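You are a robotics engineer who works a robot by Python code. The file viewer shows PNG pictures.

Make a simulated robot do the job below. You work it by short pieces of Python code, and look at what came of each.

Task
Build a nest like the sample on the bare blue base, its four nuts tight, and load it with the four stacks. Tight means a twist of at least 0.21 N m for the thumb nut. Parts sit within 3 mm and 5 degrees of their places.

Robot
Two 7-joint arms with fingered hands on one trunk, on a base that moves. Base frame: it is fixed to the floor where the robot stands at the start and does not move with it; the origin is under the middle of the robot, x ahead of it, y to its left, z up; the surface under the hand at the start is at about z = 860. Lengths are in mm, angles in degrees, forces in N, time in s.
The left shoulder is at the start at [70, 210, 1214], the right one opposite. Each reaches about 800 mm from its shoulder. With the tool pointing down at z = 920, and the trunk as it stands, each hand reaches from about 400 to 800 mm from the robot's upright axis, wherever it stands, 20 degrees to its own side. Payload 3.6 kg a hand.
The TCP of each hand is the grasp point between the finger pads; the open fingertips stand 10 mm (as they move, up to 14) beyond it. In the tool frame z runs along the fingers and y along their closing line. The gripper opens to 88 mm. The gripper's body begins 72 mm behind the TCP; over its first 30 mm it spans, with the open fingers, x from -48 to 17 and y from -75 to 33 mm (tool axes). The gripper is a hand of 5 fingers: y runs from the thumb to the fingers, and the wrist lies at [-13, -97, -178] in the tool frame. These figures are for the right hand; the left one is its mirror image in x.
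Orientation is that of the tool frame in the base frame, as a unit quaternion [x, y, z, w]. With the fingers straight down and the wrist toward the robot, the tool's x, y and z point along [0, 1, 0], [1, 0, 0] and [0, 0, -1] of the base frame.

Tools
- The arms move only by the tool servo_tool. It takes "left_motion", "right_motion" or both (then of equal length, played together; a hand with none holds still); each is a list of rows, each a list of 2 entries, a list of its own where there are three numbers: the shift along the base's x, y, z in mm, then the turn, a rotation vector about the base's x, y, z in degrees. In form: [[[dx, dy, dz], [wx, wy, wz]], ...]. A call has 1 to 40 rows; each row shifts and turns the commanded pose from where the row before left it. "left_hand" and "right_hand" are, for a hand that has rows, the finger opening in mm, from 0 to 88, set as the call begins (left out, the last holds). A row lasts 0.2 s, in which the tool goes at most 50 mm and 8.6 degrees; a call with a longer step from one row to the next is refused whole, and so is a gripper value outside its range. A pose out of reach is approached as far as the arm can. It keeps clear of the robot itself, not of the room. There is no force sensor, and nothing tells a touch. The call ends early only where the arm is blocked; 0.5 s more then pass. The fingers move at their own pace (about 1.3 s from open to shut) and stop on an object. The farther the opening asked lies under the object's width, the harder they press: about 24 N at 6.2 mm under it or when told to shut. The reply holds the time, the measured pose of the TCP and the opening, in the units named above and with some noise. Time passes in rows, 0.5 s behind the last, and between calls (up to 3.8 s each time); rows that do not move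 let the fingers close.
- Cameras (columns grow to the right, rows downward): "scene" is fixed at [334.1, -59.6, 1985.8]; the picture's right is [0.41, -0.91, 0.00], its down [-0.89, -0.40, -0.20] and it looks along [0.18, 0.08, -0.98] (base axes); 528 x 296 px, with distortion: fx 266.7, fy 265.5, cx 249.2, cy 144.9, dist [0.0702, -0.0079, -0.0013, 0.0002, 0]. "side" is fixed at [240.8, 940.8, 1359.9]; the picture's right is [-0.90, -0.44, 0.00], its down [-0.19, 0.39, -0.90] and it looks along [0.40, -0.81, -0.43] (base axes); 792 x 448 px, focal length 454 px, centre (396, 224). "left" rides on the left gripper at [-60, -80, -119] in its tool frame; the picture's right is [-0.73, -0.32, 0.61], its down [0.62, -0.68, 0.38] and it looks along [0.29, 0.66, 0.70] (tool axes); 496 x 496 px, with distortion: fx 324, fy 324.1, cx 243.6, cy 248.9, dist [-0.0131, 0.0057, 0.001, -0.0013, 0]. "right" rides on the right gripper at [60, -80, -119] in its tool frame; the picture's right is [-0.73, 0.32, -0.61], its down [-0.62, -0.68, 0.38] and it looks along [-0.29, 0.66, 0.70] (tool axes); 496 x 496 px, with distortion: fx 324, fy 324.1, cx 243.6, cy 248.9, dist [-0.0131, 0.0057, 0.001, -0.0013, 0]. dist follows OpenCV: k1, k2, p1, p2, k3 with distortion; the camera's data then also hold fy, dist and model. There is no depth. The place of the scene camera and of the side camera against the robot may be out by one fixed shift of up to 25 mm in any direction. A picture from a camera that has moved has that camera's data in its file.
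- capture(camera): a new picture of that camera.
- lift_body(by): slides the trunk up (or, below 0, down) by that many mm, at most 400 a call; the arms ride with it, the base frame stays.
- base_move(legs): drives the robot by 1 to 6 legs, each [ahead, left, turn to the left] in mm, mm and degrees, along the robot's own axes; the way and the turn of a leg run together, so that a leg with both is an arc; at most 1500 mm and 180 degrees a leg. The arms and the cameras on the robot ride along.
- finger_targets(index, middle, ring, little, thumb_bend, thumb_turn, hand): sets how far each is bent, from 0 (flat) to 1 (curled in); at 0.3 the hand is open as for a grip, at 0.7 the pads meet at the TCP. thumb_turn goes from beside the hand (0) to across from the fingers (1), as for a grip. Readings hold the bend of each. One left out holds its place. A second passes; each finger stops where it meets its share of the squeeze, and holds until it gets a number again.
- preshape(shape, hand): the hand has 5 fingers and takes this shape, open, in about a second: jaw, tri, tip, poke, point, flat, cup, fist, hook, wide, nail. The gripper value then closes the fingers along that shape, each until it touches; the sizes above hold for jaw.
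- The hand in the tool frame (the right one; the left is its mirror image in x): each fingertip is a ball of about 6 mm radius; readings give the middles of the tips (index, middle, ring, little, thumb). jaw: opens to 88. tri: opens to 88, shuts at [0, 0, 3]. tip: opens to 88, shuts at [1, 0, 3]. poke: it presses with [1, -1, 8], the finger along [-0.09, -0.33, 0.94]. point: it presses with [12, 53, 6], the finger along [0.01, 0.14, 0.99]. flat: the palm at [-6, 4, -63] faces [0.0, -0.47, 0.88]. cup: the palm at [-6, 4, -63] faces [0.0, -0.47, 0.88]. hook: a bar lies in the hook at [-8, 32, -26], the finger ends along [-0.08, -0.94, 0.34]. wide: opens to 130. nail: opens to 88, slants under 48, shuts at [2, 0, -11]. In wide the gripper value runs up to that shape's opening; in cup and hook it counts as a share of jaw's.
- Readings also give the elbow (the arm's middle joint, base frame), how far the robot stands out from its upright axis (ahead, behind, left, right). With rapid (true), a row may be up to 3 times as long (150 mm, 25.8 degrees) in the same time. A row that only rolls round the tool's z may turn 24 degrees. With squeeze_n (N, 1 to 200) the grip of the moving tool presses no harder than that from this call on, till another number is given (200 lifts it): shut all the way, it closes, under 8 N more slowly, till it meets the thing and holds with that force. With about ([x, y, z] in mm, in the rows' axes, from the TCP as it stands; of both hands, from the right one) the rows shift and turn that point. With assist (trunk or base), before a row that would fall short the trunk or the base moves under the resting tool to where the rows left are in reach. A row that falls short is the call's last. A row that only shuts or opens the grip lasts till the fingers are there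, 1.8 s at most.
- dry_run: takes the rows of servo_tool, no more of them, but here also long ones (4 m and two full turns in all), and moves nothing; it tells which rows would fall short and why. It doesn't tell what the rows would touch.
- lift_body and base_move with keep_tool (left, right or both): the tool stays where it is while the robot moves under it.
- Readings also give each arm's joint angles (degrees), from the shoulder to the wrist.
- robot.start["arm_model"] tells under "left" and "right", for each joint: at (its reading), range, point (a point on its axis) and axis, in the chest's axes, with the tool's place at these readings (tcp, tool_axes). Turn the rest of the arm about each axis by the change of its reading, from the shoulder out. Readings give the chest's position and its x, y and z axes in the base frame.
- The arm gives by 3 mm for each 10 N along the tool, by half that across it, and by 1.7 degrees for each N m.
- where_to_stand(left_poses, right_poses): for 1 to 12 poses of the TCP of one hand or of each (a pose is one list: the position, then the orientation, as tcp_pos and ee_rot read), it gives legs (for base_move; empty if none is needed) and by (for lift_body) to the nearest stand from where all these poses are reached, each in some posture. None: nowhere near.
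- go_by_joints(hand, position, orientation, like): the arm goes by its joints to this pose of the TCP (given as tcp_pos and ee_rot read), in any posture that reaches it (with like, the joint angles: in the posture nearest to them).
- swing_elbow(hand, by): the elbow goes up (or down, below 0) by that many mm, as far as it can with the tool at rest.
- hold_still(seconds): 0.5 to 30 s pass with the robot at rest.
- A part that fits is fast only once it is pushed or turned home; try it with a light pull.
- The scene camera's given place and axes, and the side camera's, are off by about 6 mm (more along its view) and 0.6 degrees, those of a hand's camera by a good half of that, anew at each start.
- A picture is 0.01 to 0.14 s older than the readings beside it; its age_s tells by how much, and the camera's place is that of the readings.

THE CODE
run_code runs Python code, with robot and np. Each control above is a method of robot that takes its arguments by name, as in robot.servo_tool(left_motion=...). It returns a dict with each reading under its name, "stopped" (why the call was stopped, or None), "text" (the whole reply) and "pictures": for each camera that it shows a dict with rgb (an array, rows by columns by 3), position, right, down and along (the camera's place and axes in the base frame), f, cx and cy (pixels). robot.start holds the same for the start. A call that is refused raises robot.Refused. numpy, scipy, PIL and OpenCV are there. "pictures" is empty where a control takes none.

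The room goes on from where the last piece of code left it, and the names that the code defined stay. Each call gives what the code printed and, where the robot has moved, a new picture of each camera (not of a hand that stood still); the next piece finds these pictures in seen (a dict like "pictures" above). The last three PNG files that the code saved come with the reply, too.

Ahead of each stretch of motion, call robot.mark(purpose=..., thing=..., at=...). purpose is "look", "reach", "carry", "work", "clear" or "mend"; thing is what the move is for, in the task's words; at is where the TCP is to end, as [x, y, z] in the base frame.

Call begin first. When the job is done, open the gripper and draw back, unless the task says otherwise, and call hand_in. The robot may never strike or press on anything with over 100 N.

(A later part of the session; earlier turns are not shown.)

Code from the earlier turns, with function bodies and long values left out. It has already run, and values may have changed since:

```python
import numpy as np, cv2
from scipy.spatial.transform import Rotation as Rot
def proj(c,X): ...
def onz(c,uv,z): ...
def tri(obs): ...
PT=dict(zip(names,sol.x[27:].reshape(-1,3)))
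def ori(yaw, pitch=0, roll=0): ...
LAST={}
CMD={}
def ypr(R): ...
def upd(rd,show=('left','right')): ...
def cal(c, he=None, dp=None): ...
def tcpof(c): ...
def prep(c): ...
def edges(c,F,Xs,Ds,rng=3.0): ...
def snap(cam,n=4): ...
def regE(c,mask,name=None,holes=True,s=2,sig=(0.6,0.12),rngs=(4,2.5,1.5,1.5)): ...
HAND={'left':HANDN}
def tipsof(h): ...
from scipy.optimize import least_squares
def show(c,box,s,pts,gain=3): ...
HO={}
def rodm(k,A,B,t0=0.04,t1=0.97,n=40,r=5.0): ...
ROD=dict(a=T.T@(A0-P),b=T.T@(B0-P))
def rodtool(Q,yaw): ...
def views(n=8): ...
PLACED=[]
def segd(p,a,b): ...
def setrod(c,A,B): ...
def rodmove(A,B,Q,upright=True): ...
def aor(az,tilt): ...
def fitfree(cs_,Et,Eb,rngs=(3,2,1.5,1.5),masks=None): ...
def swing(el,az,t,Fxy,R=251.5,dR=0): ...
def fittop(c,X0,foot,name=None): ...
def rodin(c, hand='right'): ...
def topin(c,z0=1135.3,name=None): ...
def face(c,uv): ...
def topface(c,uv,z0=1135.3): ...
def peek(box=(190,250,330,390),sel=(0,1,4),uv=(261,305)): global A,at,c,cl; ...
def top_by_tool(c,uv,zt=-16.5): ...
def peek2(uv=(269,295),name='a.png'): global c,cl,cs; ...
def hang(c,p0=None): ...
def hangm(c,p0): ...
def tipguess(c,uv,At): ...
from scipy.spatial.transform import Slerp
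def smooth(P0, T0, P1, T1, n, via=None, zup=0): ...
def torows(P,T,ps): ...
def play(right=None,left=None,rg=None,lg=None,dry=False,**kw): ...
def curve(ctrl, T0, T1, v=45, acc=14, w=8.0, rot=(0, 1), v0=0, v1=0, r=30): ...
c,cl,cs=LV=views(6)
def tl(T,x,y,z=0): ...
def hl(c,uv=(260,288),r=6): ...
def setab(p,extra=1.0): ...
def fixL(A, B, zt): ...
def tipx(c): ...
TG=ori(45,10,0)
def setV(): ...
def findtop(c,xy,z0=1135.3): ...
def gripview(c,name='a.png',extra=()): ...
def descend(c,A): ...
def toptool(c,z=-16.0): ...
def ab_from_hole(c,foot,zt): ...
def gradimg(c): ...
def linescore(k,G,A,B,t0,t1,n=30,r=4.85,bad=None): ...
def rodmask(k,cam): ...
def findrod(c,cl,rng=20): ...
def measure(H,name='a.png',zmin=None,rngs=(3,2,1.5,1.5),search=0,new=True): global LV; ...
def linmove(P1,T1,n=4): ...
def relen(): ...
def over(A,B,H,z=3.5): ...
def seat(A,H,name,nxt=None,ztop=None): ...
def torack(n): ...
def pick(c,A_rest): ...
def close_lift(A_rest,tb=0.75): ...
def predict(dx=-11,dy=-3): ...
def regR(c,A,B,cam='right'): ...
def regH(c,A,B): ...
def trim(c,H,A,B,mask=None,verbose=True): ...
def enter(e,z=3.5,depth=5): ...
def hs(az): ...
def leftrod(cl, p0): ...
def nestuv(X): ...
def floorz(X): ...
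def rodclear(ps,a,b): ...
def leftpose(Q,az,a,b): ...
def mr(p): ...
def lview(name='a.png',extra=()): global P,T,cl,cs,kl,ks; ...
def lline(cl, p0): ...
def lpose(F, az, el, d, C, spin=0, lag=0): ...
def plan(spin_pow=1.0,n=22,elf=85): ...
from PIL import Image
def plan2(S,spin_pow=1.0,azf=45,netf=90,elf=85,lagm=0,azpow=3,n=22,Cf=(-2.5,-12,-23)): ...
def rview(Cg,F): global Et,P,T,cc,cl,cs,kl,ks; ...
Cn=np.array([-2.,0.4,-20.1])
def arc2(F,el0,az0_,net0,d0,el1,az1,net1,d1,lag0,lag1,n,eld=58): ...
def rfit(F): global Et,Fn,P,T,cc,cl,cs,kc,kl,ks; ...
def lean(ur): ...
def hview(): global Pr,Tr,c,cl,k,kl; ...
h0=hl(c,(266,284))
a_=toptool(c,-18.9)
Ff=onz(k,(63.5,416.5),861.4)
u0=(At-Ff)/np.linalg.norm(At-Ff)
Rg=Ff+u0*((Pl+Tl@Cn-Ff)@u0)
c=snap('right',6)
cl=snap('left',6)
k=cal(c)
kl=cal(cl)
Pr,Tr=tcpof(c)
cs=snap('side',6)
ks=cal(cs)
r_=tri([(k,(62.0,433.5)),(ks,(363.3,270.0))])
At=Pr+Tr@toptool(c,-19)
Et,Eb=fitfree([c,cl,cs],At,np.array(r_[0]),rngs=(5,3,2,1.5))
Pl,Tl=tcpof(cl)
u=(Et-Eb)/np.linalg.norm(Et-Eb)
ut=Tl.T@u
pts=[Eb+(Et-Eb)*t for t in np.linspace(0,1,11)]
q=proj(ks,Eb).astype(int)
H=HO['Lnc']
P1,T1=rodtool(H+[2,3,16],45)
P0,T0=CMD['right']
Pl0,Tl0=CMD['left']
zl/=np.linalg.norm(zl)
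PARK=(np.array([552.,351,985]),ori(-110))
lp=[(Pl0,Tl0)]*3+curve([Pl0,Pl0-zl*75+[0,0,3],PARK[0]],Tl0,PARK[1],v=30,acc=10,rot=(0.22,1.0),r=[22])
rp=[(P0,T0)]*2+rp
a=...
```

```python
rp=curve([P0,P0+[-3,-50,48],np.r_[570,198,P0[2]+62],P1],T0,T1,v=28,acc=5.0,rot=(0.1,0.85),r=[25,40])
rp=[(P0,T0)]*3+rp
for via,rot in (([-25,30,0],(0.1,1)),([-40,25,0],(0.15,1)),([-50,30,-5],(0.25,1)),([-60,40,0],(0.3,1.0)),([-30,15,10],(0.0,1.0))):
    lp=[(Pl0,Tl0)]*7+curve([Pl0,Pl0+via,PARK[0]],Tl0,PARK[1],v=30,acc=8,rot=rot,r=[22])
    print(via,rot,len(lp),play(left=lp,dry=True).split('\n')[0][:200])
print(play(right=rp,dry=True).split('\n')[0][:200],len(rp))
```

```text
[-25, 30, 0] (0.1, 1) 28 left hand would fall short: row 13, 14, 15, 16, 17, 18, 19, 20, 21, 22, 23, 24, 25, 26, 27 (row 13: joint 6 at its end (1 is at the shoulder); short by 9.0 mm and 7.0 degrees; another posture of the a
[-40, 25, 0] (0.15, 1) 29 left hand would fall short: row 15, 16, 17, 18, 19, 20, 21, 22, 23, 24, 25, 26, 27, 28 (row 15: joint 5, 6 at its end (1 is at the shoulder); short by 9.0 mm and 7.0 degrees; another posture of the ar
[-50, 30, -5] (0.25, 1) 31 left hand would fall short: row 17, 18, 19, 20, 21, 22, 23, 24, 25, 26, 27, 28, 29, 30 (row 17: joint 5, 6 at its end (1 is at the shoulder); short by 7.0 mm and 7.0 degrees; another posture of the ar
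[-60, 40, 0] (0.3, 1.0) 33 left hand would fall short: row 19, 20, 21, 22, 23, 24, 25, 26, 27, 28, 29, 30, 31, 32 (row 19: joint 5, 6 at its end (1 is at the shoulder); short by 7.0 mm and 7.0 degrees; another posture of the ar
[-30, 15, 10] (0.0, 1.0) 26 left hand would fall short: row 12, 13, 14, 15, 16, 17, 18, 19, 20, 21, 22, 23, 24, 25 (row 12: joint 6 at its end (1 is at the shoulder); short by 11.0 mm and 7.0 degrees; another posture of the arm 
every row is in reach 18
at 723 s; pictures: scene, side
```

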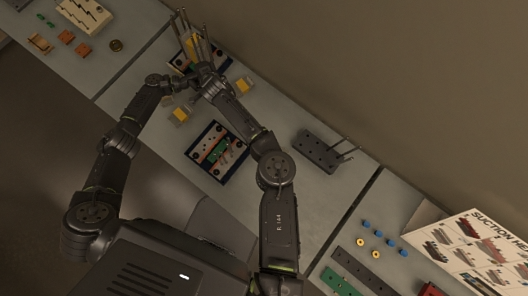

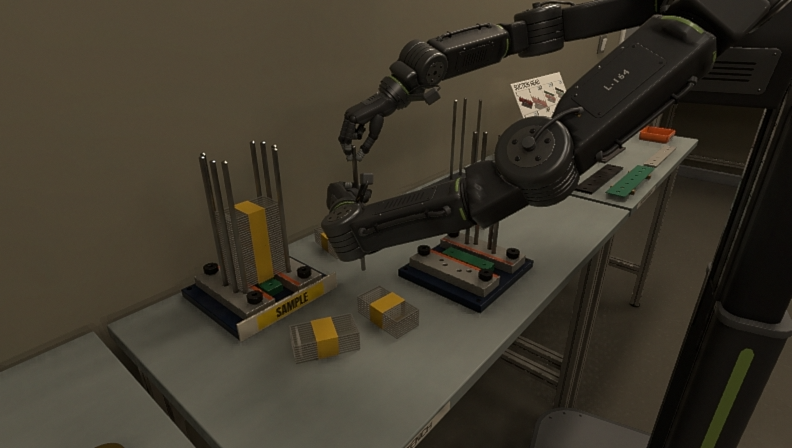

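```python
def keys(K,v=30,w=7.5,acc=0.3):
    # K: list of (P,T); smooth path through/near the keys, with eased ends
    Ps=np.array([k_[0] for k_ in K],float); Rs=Rot.from_matrix([k_[1] for k_ in K])
    seg=[max(np.linalg.norm(Ps[i+1]-Ps[i])/v,np.degrees((Rs[i+1]*Rs[i].inv()).magnitude())/w) for i in range(len(K)-1)]
    S=np.r_[0,np.cumsum(seg)]; L=S[-1]; sl=Slerp(S,Rs)
    for n in range(1,80):
        i=np.arange(n); st=np.minimum(np.minimum(1,acc*(i+0.8)),acc*(n-1-i+0.8))
        if st.sum()>=L: break
    s=np.cumsum(st)/st.sum()*L; out=[]
    for x in s:
        hw=min(1.2,x,L-x); xs=np.clip(x+np.linspace(-hw,hw,7),0,L)
        out.append((np.array([np.interp(xs,S,Ps[:,j]).mean() for j in range(3)]),sl(xs).mean().as_matrix()))
    return out
for K in ([(np.array([600,265,1035.]),ori(-58,22,-52)),(np.array([560,315,1000.]),ori(-85,5,-12))],
          [(np.array([600,260,1035.]),ori(-55,25,-52)),(np.array([555,300,1000.]),ori(-78,10,-15))],
          [(np.array([590,255,1030.]),ori(-50,20,-50)),(np.array([550,300,1000.]),ori(-70,0,-10))],
          [(np.array([590,270,1020.]),ori(-60,15,-35))]):
    lp=keys([(Pl0,Tl0)]+K+[PARK],v=36,w=8); print(len(lp),play(left=lp,dry=True).split('\n')[0][:200])
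```

```text
19 left hand would fall short: row 4, 5, 6, 7, 8, 9, 10, 11, 12, 13, 14, 15, 16, 17, 18 (row 4: joint 6 at its end (1 is at the shoulder); short by 4.0 mm and 2.0 degrees; another posture of the arm reac
19 every row is in reach
20 every row is in reach
19 every row is in reach
at 726 s; pictures: scene, side
```

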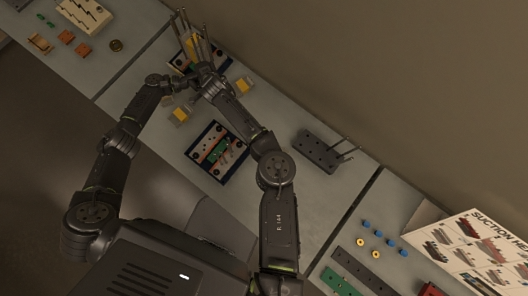

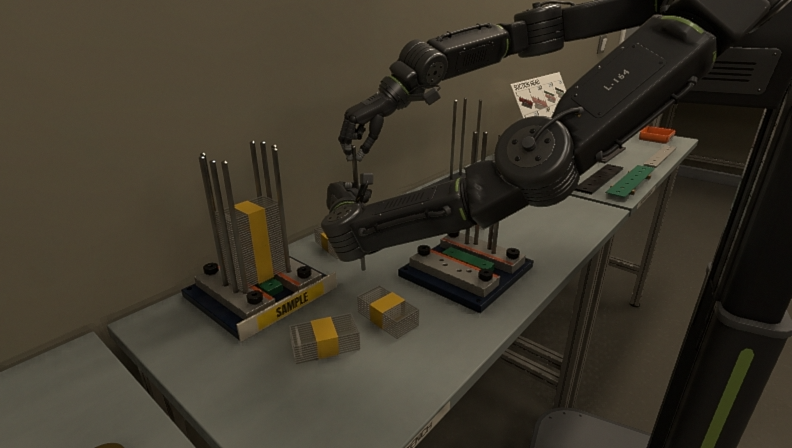

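```python
lp=[(Pl0,Tl0)]*8+keys([(Pl0,Tl0),(np.array([590,270,1020.]),ori(-60,15,-35)),PARK],v=36,w=8)
pts_l=np.array([[-4,40,2],[0,-40,2],[0,-48,-25],[0,45,-25],[40,35,-30],[-60,-80,-119],[-15,-60,-70],[-15,30,-70]])
for i in range(max(len(rp),len(lp))):
    Q,R=rp[min(i,len(rp)-1)]; Ql,Rl=lp[min(i,len(lp)-1)]; a,b=Q+R@ROD['a'],Q+R@ROD['b']; u=(a-b)/269
    X=Ql+pts_l@Rl.T; dd=np.linalg.norm(np.cross(X-b,u),axis=1); m=b+(a-b)*(Ql[2]-b[2])/(a[2]-b[2])
    print(i,b.round(0),'rod in left tool',(Rl.T@(m-Ql)).round(0),dd.round(0).min(), 'cam-R',np.linalg.norm(X[5]-Q).round(0))
print(play(right=rp,left=lp,dry=True).split('\n')[0][:300])
```

```text
0 [664. 241. 872.] rod in left tool [  3.   0. -23.] 40.0 cam-R 121.0
1 [664. 241. 872.] rod in left tool [  3.   0. -23.] 40.0 cam-R 121.0
2 [664. 241. 872.] rod in left tool [  3.   0. -23.] 40.0 cam-R 121.0
3 [664. 238. 875.] rod in left tool [  3.   0. -20.] 41.0 cam-R 123.0
4 [663. 232. 881.] rod in left tool [  2.   1. -14.] 42.0 cam-R 128.0
5 [663. 222. 890.] rod in left tool [ 1.  1. -4.] 39.0 cam-R 136.0
6 [662. 210. 903.] rod in left tool [-1.  1. 10.] 39.0 cam-R 148.0
7 [655. 197. 918.] rod in left tool [-4. -6. 25.] 41.0 cam-R 161.0
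8 [630. 195. 925.] rod in left tool [ -7. -28.  32.] 33.0 cam-R 160.0
9 [603. 196. 929.] rod in left tool [-13. -47.  38.] 39.0 cam-R 160.0
10 [576. 197. 931.] rod in left tool [-23. -61.  49.] 56.0 cam-R 165.0
11 [549. 196. 929.] rod in left tool [-38. -69.  62.] 76.0 cam-R 173.0
12 [522. 195. 925.] rod in left tool [-57. -73.  75.] 98.0 cam-R 183.0
13 [500. 193. 921.] rod in left tool [-77. -70.  85.] 116.0 cam-R 192.0
14 [482. 191. 918.] rod in left tool [-96. -59.  91.] 132.0 cam-R 199.0
15 [469. 190. 916.] rod in left tool [-112.  -43.   92.] 144.0 cam-R 203.0
16 [461. 189. 914.] rod in left tool [-125.  -21.   90.] 154.0 cam-R 207.0
17 [458. 188. 914.] rod in left tool [-132.    6.   85.] 156.0 cam-R 213.0
18 [458. 188. 914.] rod in left tool [-134.   35.   78.] 150.0 cam-R 222.0
19 [458. 188. 914.] rod in left tool [-131.   64.   70.] 146.0 cam-R 231.0
20 [458. 188. 914.] rod in left tool [-123.   92.   60.] 142.0 cam-R 240.0
21 [458. 188. 914.] rod in left tool [-111.  118.   48.] 140.0 cam-R 249.0
22 [458. 188. 914.] rod in left tool [-95. 142.  35.] 140.0 cam-R 257.0
23 [458. 188. 914.] rod in left tool [-74. 161.  22.] 142.0 cam-R 266.0
24 [458. 188. 914.] rod in left tool [-54. 175.  10.] 143.0 cam-R 272.0
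25 [458. 188. 914.] rod in left tool [-40. 182.   3.] 143.0 cam-R 277.0
26 [458. 188. 914.] rod in left tool [-33. 185.  -0.] 144.0 cam-R 278.0
every row is in reach
at 728 s; pictures: scene, side
```

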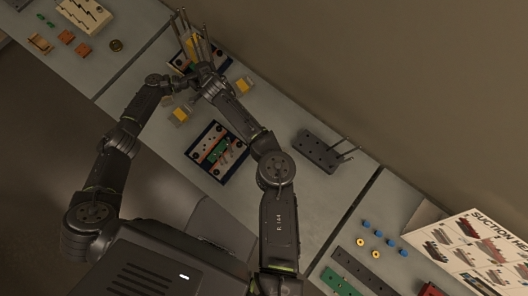

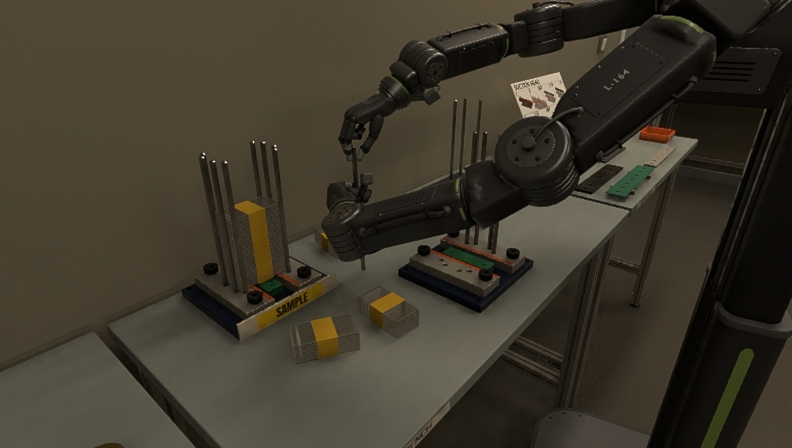

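```python
rp=[(P0,T0)]*2+curve([P0,P0+[-3,-54,52],np.r_[570,196,P0[2]+62],P1],T0,T1,v=23,acc=4.0,rot=(0.1,0.85),r=[32,40])
lp=[(Pl0,Tl0)]*9+keys([(Pl0,Tl0),(np.array([590,270,1020.]),ori(-60,15,-35)),PARK],v=36,w=8)
dm=[]
for i in range(max(len(rp),len(lp))):
    Q,R=rp[min(i,len(rp)-1)]; Ql,Rl=lp[min(i,len(lp)-1)]; a,b=Q+R@ROD['a'],Q+R@ROD['b']; u=(a-b)/269
    X=Ql+pts_l@Rl.T; dm.append(np.linalg.norm(np.cross(X-b,u),axis=1).min())
print(np.round(dm)); assert min(dm)>26
robot.mark(purpose='carry',thing='rod',at=P1.round(0).tolist())
rd=play(right=rp,left=lp,lg=70)
A,B=measure(H,search=18); print(A,B,B-H,hl(LV[0],(266,282)),ROD)
```

```text
[ 40.  40.  40.  42.  40.  39.  41.  42.  35.  36.  47.  62.  78.  95. 111. 126. 138. 149. 154. 150. 146. 142. 140. 140. 142. 143. 143. 144.]
t=735.6 right pos [ 450.8  183.8 1163.7] ypr [44.95 14.54  0.94] gap 1.5 err [-1.6  0.1  1.8] rot [-0.23  0.11 -0.18]
t=735.6 left pos [552.4 353.7 984.1] ypr [-109.81    0.32    0.17] gap 70.7 err [ 0.4  2.7 -0.9] rot [-0.36 -0.05  0.19]
  regE dp [-1.18 -0.07 -0.95 -0.05  0.04  0.04] n 126 med 0.19 |  regE dp [-0.84 -3.16 -2.46 -0.11  0.03  0.15] n 221 med 0.31 |
   search [ -0.53  12.99 -18.5 ] [  2.7 -44.6 244.8] 0.486
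   regR [-1.38 -1.12  0.41  0.08  0.1   0.  ] holes 4 [[0.1, 0.0], [-0.0, -0.0], [0.1, -0.1], [-0.2, 0.1]] rod pts 0 nan
   trim left [ 0.03 -0.03] 2 [0.19 0.02]
   trim side [0.11 0.01] 3 [0.11 0.24]
  ROD tip-hole [ 2.44 14.52 18.81] top-hole [  2.92   3.73 287.19] tilt [ 0.1 -2.3] L 268.6 [('right', 127, 0.41), ('left', 33, 0.22), ('side', 26, 0.17)]
   in tool [ -1.1  15.4 -17.2] [  1.8 -44.6 244.6] [[0.1, 17.3, 4.3], [-8.8, 10.1, 3.6], [3.1, 0.9, 1.0]]
[ 458.44  189.06 1184.99] [457.96 199.85 916.61] [ 2.44 14.52 18.81] [268.87 280.  ] {'a': array([ -1.12,  15.39, -17.19]), 'b': array([  1.76, -44.59, 244.61])}
at 736 s; pictures: scene, right, left, side, a.png
```

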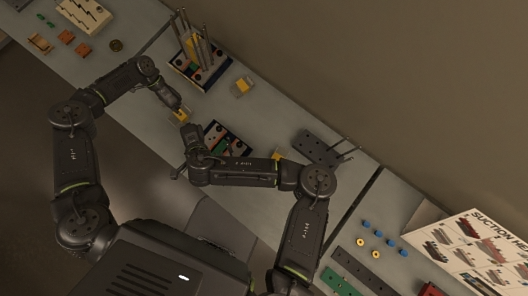

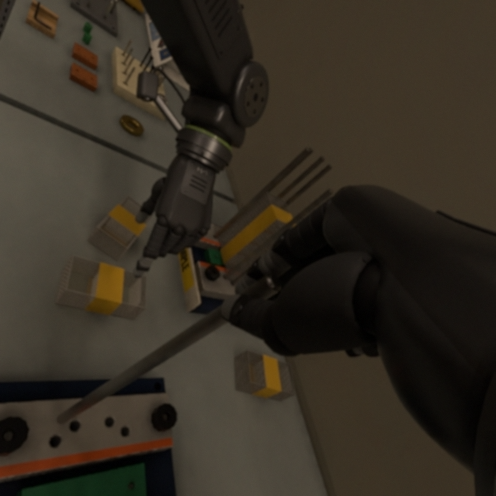

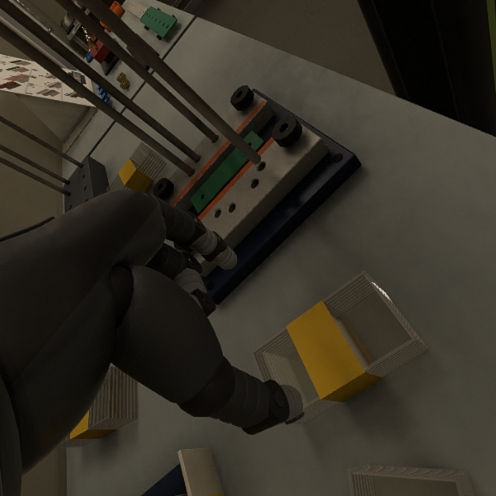

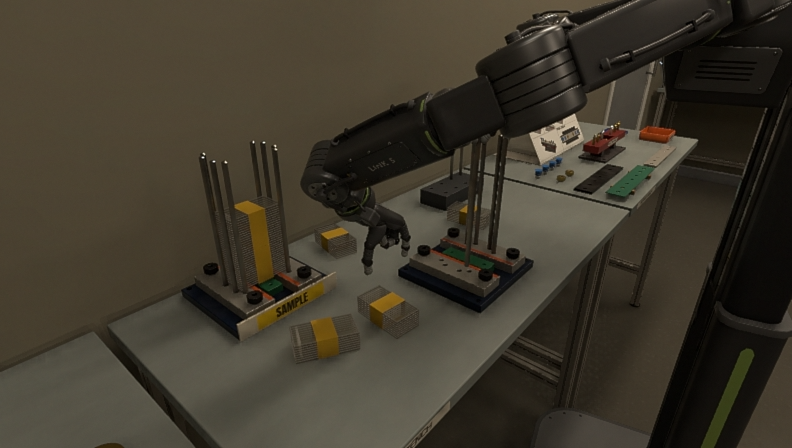

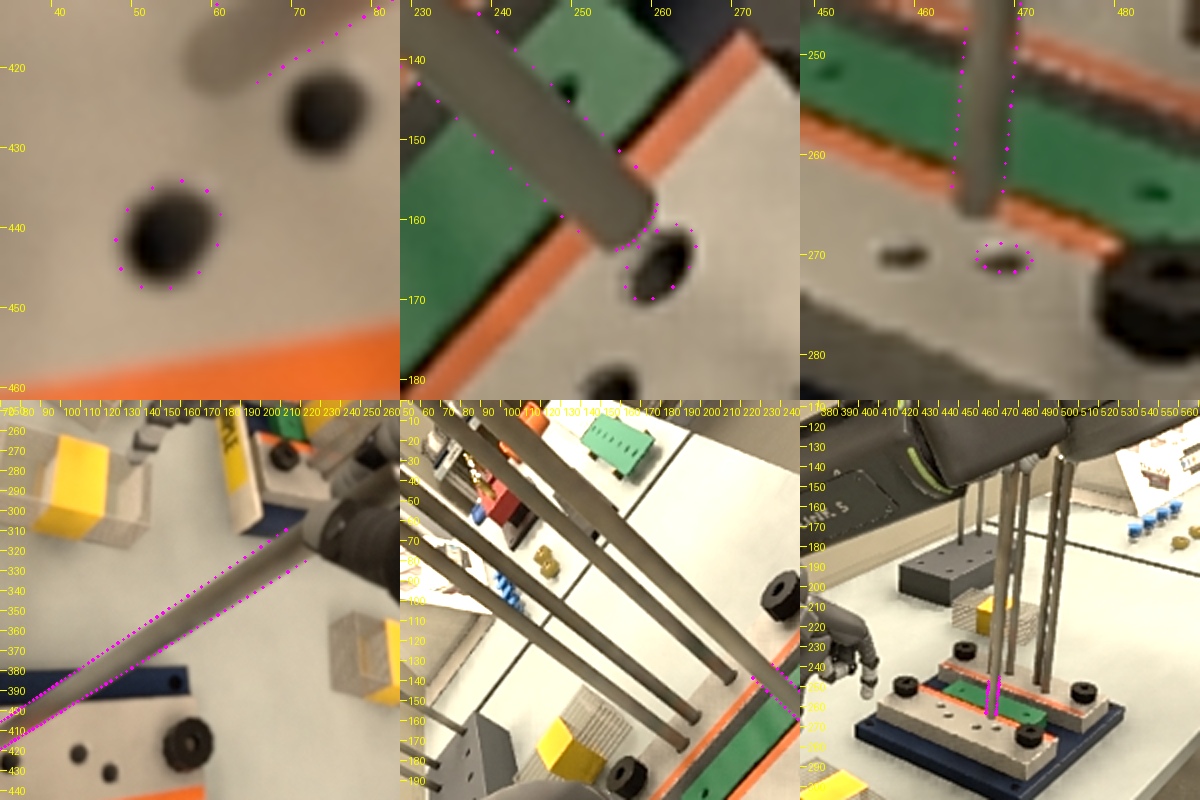

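```python
play(linmove(*rodmove(A,B,H+[0,0,5.5]),4)); relen(); A,B=measure(H,search=8); print(B-H,hl(LV[0],(266,282)))
```

```text
t=737.0 right pos [ 446.7  178.7 1151.2] ypr [44.94 13.12 -0.77] gap 1.5 err [-2.8 -0.4  2.2] rot [-0.13 -0.   -0.19]
  regE dp [-0.97 -0.61  0.2  -0.07 -0.02 -0.06] n 132 med 0.21 |  regE dp [-1.05 -3.18 -2.26 -0.08  0.01  0.13] n 214 med 0.3 |
   search [ -1.66  14.09 -17.19] [  4.3 -43.2 246.1] 0.487
   regR [-0.13 -1.6  -0.13  0.04  0.09  0.01] holes 2 [[0.1, -0.0], [-0.1, 0.0]] rod pts 2 0.72
   trim left [ 0.07 -0.07] 2 [0.19 0.05]
   trim side [0.11 0.01] 3 [0.11 0.25]
  ROD tip-hole [-0.63  2.43  0.76] top-hole [  5.32   0.2  270.31] tilt [ 1.26 -0.47] L 269.6 [('right', 125, 0.49), ('left', 40, 0.41), ('side', 32, 0.16)]
   in tool [ -3.7  18.3 -13.8] [  5.3 -44.9 248.1] [[0.1, 17.3, 4.3], [-8.8, 10.1, 3.6], [3.1, 0.9, 1.0]]
[-0.63  2.43  0.76] [269.26 280.53]
at 737 s; pictures: scene, right, side, a.png
```

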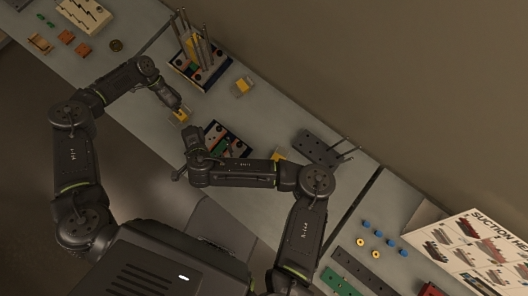

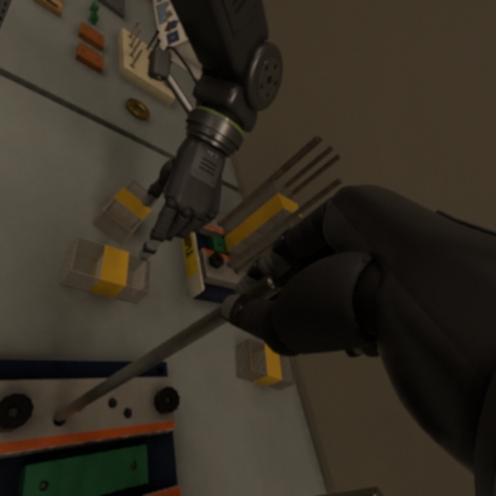

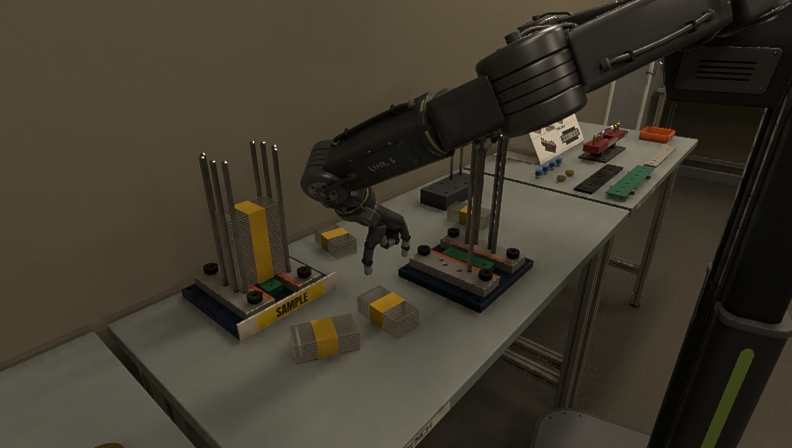

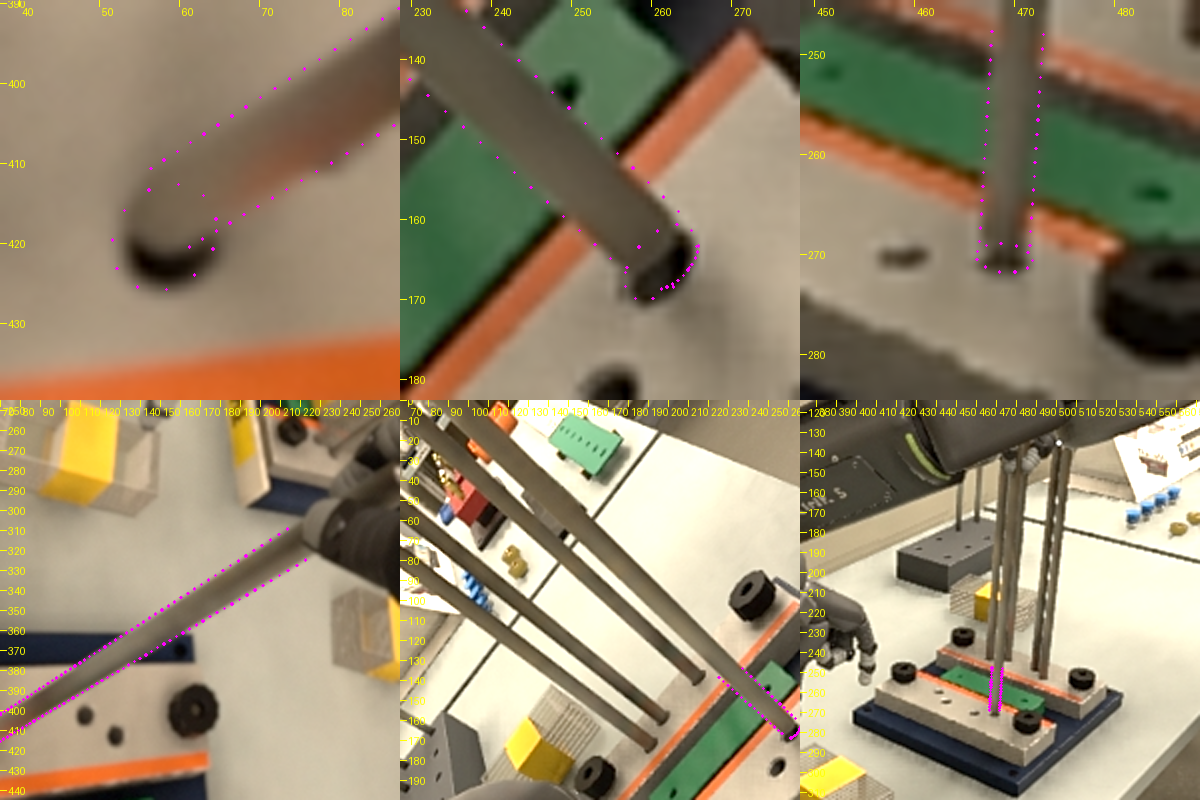

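```python
def fitc(H,zt=-19.0,name='a.png',new=False,inhole=False,rngs=(3,2,1.5,1.5)):
    global LV
    if new:
        LV=views(6); c=LV[0]; P,T=tcpof(c); regH(c,P+T@ROD['a'],P+T@ROD['b'])
    c,cl,cs=LV; P,T=tcpof(c); A0=P+T@toptool2(c,zt); B=P+T@ROD['b']
    kk=[cal(x) for x in LV]; Fs=[prep(x) for x in LV]
    # shift left / side cameras onto the holes seen in them
    def ends(p):
        A=np.r_[p[:2],A0[2]]; d=np.r_[p[2:4]-p[:2],0]; d[2]=-np.sqrt(269.5**2-d@d); return A,A+d
    p=np.r_[A0[:2],B[:2]]; others=[(HO[n]+[0,0,249.2],HO[n]) for n in PLACED]
    for rng in rngs:
        D=[]; A,B=ends(p); t1=min(0.975,(A[2]-H[2]-6)/269.5)
        for k_,F,cc in zip(kk,Fs,LV):
            X,Tn=rodm(k_,A,B,0.1,t1,70,4.9); E,nr,ok=edges(k_,F,X,Tn,rng if cc['cam']!='side' else 1.2); h_,w_=k_['rgb'].shape[:2]
            u=proj(k_,X); ok&=(u[:,0]>3)&(u[:,1]>3)&(u[:,0]<w_-4)&(u[:,1]<h_-4); q=np.clip(E.round().astype(int),0,[w_-1,h_-1])
            if cc['cam'] in HAND: ok&=~HAND[cc['cam']][q[:,1],q[:,0]]
            else: ok&=X[:,2]<1080
            for a2,b2 in others:
                ua,ub=proj(k_,a2),proj(k_,b2); s=k_['f']/max(50,((a2+b2)/2-k_['position'])@k_['along']); ok&=np.array([segd(x,ua,ub) for x in u])>5.5*s+1.5
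            D.append((k_,E,nr,ok,{'right':0.7,'left':0.4,'side':0.35}[cc['cam']]))
        def fq(p):
            A,B=ends(p); r=[((proj(k_,rodm(k_,A,B,0.1,t1,70,4.9)[0])-E)*nr).sum(1)[ok]/s_ for k_,E,nr,ok,s_ in D]
            return np.concatenate(r+[np.repeat((p[:2]-A0[:2])/1.0/2,16)])
        so=least_squares(fq,p,loss='cauchy'); p=so.x
    A,B=ends(p); print('  fitc tip-hole',(B-H).round(2),'top-hole',(A-H).round(2),[int(d[3].sum()) for d in D],np.median(np.abs(so.fun[:-32])).round(2)); setrod(c,A,B)
    W_=Image.new('RGB',(1200,800)); th=np.linspace(0,6.28,13)[:-1]; ring=np.c_[np.cos(th),np.sin(th),0*th]
    for i,(k_,cc) in enumerate(zip(kk,LV)):
        X,_=rodm(k_,A,B,0.1,0.995,70,4.9); pts=list(proj(k_,X))+list(proj(k_,H+5.5*ring)); u=proj(k_,H+[0,0,8]).astype(int); r=25 if i<2 else 20
        W_.paste(show(cc,(u[0]-r,u[1]-r,u[0]+r,u[1]+r),200//r,pts,gain=2.3),(400*i,0))
        u=proj(k_,B+(A-B)*0.45).astype(int); u=np.clip(u,100,np.array(k_['rgb'].shape[1::-1])-100); W_.paste(show(cc,(u[0]-100,u[1]-100,u[0]+100,u[1]+100),2,list(proj(k_,X)),gain=2.5),(400*i,400))
    W_.save(name); return A,B
def toptool2(c,z):
    k=cal(c); P,T=tcpof(c); u=hl(c,(265,282),6)+[6.5,2.3]
    d=onz(k,u,P[2]+10)-k['position']; o=T.T@(k['position']-P); d=T.T@d; return (o+d*(z-o[2])/d[2]).round(2)
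ROD['b']=np.array([4.3,-43.2,246.1])
A,B=fitc(H)
```

```text
fitc tip-hole [-0.06  2.62  4.52] top-hole [ -1.79  -1.96 273.97] [115, 40, 26] 0.72
   in tool [ -0.3  12.8 -18.9] [  5.  -43.5 244.6] [[0.1, 17.3, 4.3], [-8.8, 10.1, 3.6], [3.1, 0.9, 1.0]]
at 737 s; pictures: a.png
```

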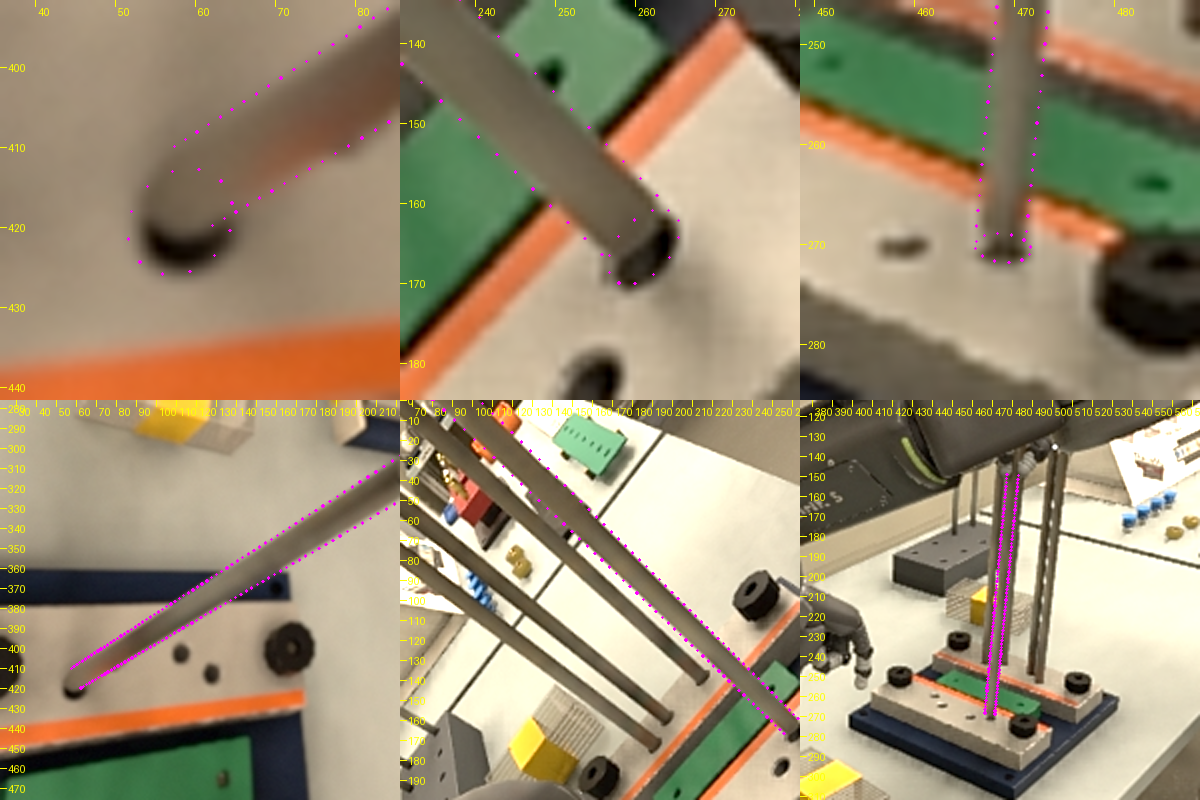

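```python
def enter2(e,z,depth=5,zt=-19.0):
    P0,T0=CMD['right']; d=-np.r_[e,0]
    ps=[(P0+d*i/3+[0,0,-(z-1.5)*i/3],T0) for i in (1,2,3)]+[(P0+d+[0,0,-z+0.5],T0),(P0+d+[0,0,-z-2],T0),(P0+d+[0,0,-z-depth],T0)]
    play(ps); A,B=fitc(H,zt,new=True); print(hl(LV[0],(266,282)),tipsof('right')); return A,B
A,B=enter2(np.array([0.0,2.4]),4.5)
```

```text
t=738.7 right pos [ 447.8  177.8 1141.6] ypr [44.94 13.12 -0.77] gap 0.1 err [-1.7  1.1  2.1] rot [-0.13 -0.   -0.19]
  regE dp [-1.3  -0.5  -0.44 -0.04  0.07 -0.09] n 134 med 0.25 |  regE dp [-0.94 -2.46 -1.56 -0.02  0.    0.1 ] n 209 med 0.29 |
   regR [-0.76 -1.38 -0.71  0.03  0.12  0.01] holes 2 [[0.1, -0.0], [-0.1, 0.1]] rod pts 5 0.59
  fitc tip-hole [ 0.71  0.61 -5.83] top-hole [ -1.41  -4.35 263.62] [114, 54, 30] 0.59
   in tool [ -1.2  12.4 -18.9] [  4.5 -43.4 244.7] [[0.6, 16.5, 5.3], [-9.9, 5.7, 2.0], [3.0, 4.0, 0.2]]
[269.92 282.09] [[0.6, 16.5, 5.3], [-9.9, 5.7, 2.0], [3.0, 4.0, 0.2]]
at 739 s; pictures: scene, right, side, a.png
```

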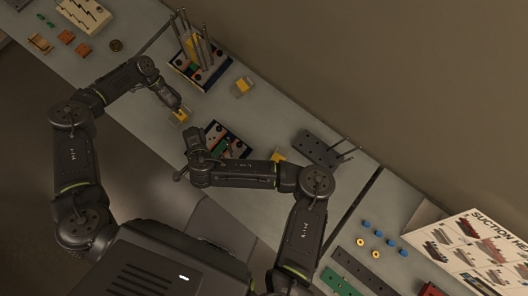

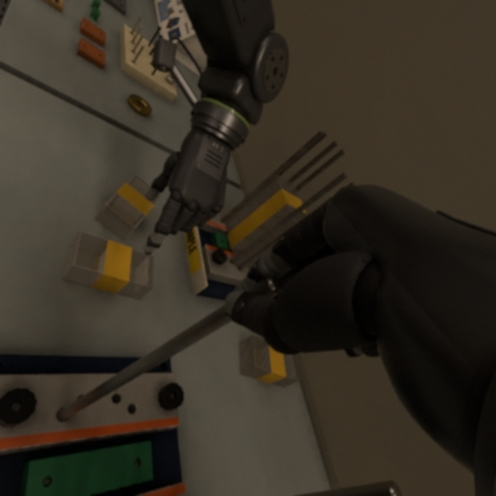

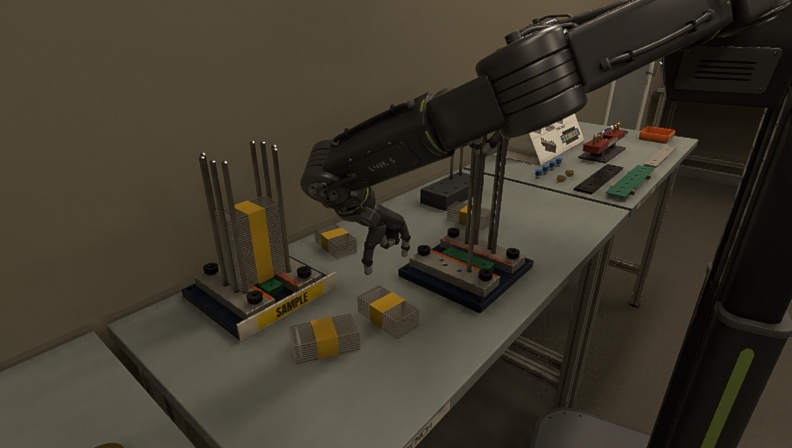

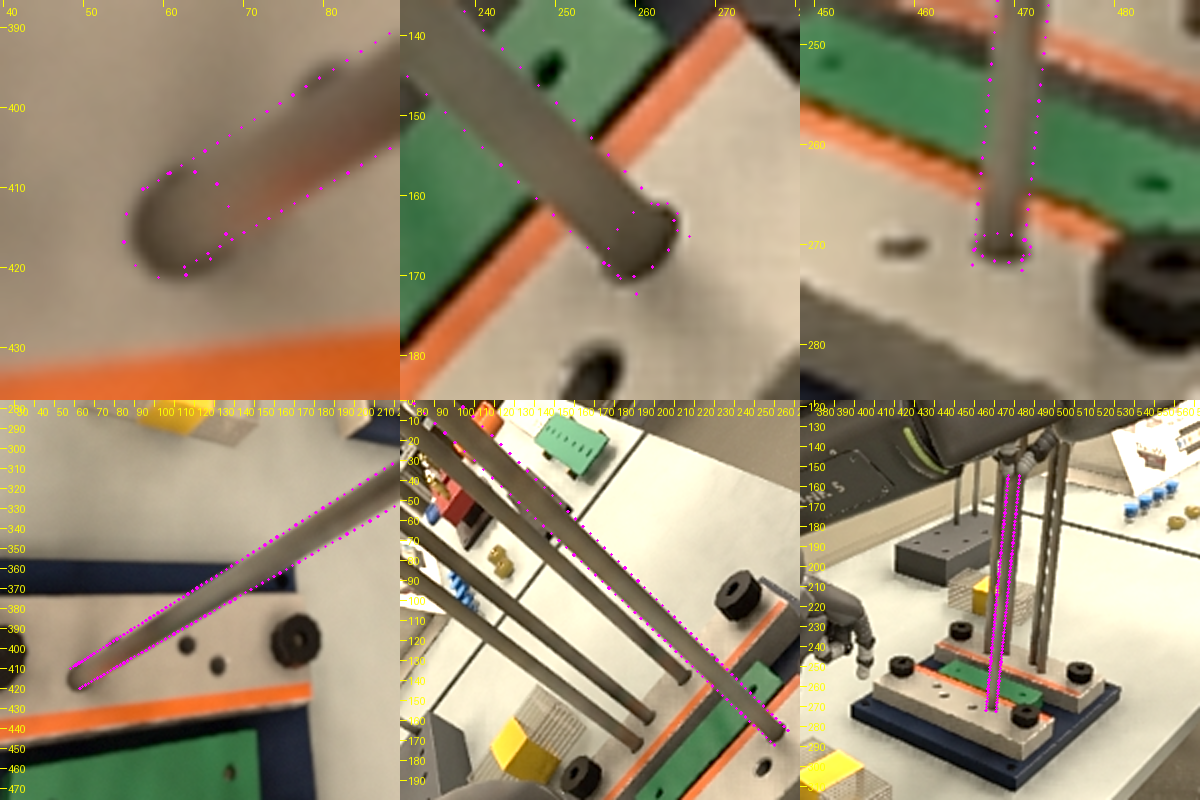

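```python
def seat2(A,H,name):
    P0,T0=CMD['right']; d=np.r_[(H-A)[:2],0]; dz=-(A[2]-H[2]-249.2)+0.5; print('  seat dz',dz.round(1),d.round(1)); assert -19<dz<-5
    play([(P0+d*0.6+[0,0,dz*0.25],T0),(P0+d+[0,0,dz*0.6],T0),(P0+d+[0,0,dz*0.9],T0),(P0+d+[0,0,dz],T0)])
    c=snap('right',3); print(hl(c,(266,282)))
    robot.mark(purpose='clear',thing='rod',at=(P0+d+[0,0,dz+38]).round(0).tolist())
    rd=robot.finger_targets(thumb_bend=0.62,hand='right'); upd(rd,[]); PLACED.append(name)
    P0,T0=CMD['right']; dy=tl(ori(ypr(T0)[0]),-0.5,2.0)
    play([(P0+dy+[0,0,5],T0),(P0+dy+[0,0,22],T0),(P0+dy+[0,0,38],T0)])
    c=snap('right',6); regE(c,HAND['right'],sig=(1.5,0.2),rngs=(3,2,1.5,1.5)); k=cal(c)
    pts=[proj(k,HO[n]+[0,0,249.2]) for n in PLACED]; u=pts[-1].astype(int)
    show(c,(u[0]-110,u[1]-60,u[0]+50,u[1]+50),6,pts,gain=3).save('b.png'); return c
c=seat2(A,H,'Lnc')
```

```text
seat dz -13.9 [1.4 4.4 0. ]
t=739.8 right pos [ 449.7  181.5 1127.6] ypr [44.92 13.06 -0.92] gap 0.1 err [-1.2  0.5  2. ] rot [-0.28 -0.06 -0.21]
[269.16 280.67]
t=742.1 right pos [ 451.4  184.6 1165.2] ypr [44.94 13.12 -0.77] gap 16.3 err [-1.3  2.5  1.6] rot [-0.13 -0.   -0.19]
  regE dp [-0.95 -0.33 -1.83 -0.06  0.06  0.01] n 115 med 0.22
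at 742 s; pictures: scene, right, side, b.png
```

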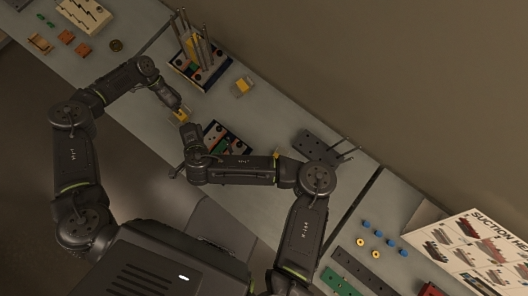

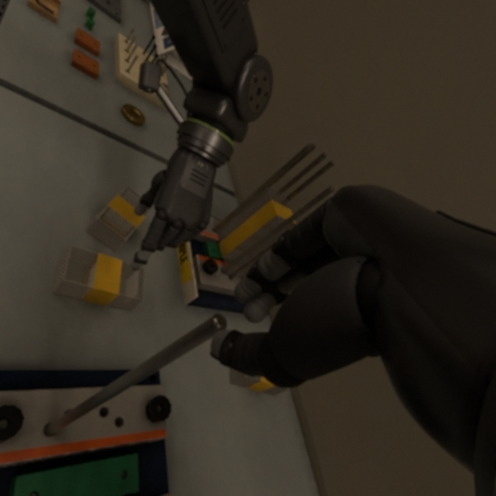

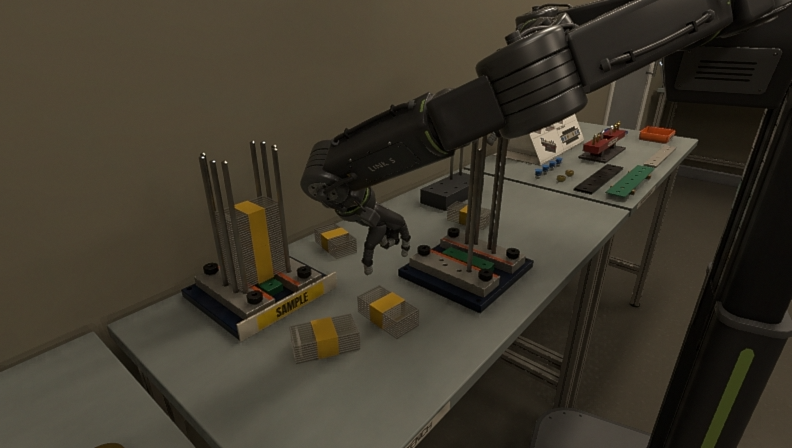

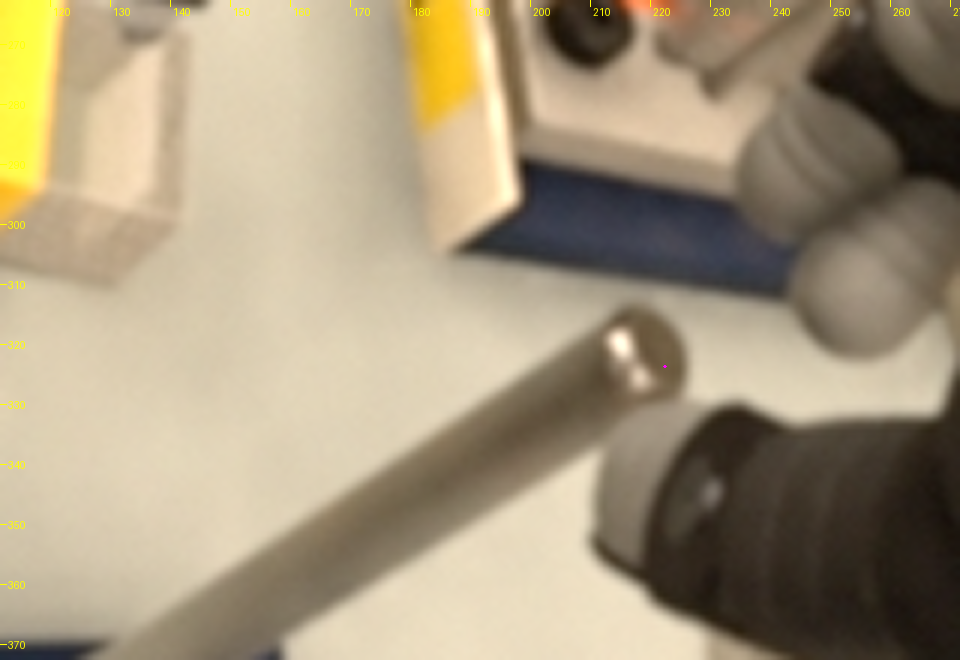

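```python
def torack(n):
    robot.mark(purpose='reach',thing='rod',at=np.r_[PT['f'+n][:2],1117].round(0).tolist())
    P0,T0=CMD['right']; P1=np.r_[PT['f'+n][:2]+[2.0,-1.0],1153.]; dd=(P1-P0)*[1,1,0]; dd/=np.linalg.norm(dd)
    rd=play(curve([P0,np.r_[(P0+dd*30)[:2],1175],P1-dd*50+[0,0,13],P1],T0,TG,v=48,acc=20),rg=8)
    setV()
    c=snap('right',6); A,at=findtop(c,PT['f'+n]); gripview(c,'a.png',[proj(cal(c),A)])
    assert np.linalg.norm(A[:2]-PT['f'+n][:2])<4
    return c,A
c,A_rest=torack('F2')
```

```text
t=745.7 right pos [ 666.2 -284.  1154.3] ypr [44.88  9.91 -0.23] gap 8.3 err [-0.8  1.3  1.3] rot [-0.23 -0.1  -0.12]
  V [0.66, 0.73, 0.95, 0.96, 0.6, 1.0] [[1.5, 9.6, 3.4], [-9.0, 2.3, -2.0], [-1.6, -21.0, 1.8]]
  face [215.21 327.99] top [ 665.61 -283.15 1135.3 ] in tool [ 1.11 -3.74 18.14] hand-cmd [-0.32  1.8   0.81]
at 748 s; pictures: scene, right, side, a.png
```

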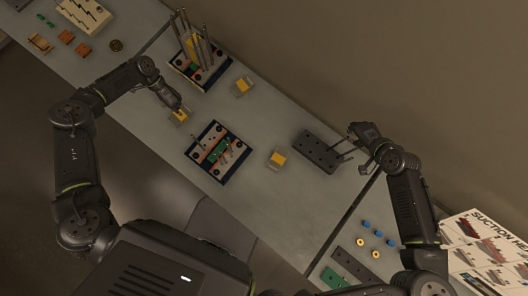

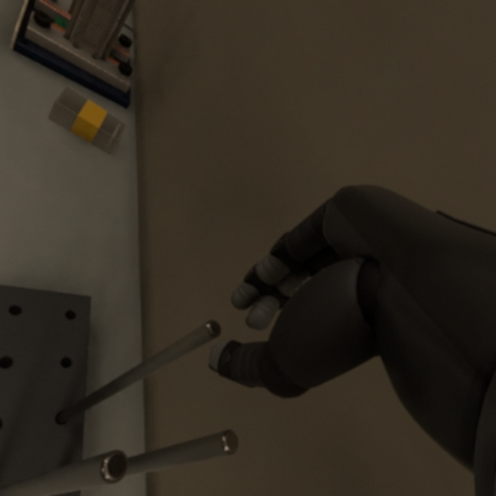

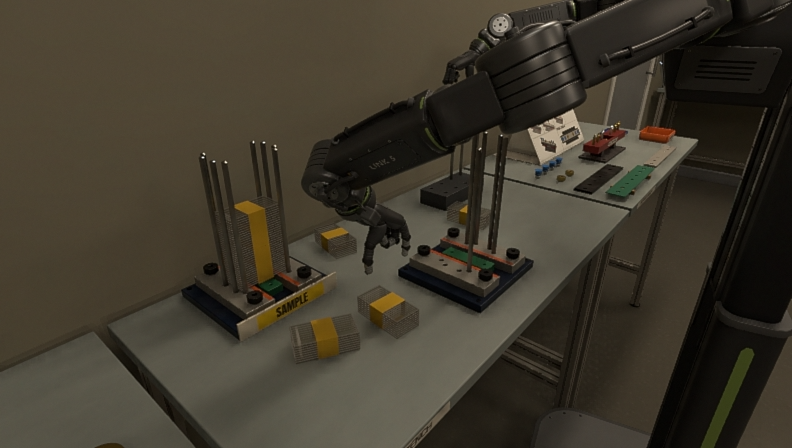

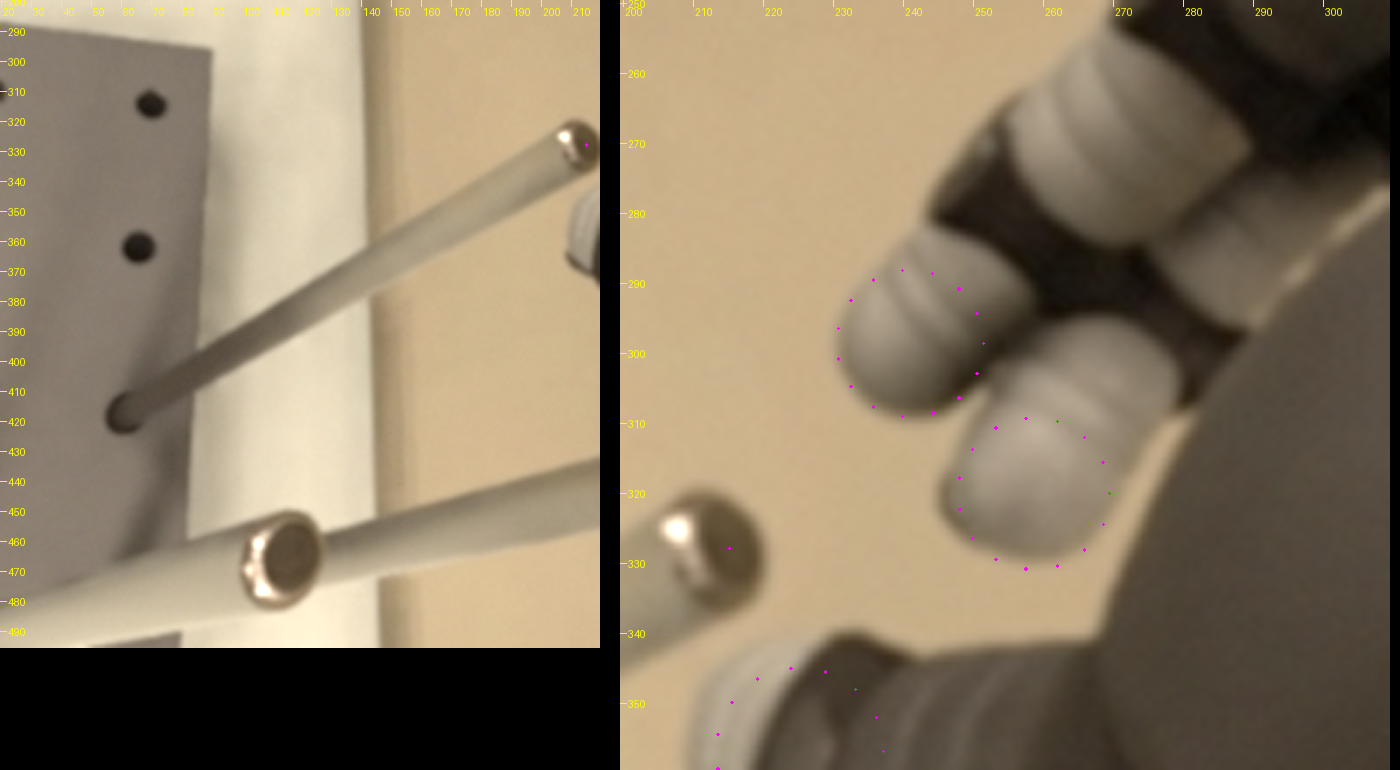

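```python
c2=snap('right',4); gripview(c2,'a.png'); print(robot.capture(camera='right')['text'][:300])
```

```text
taken
at 748 s; pictures: a.png
```

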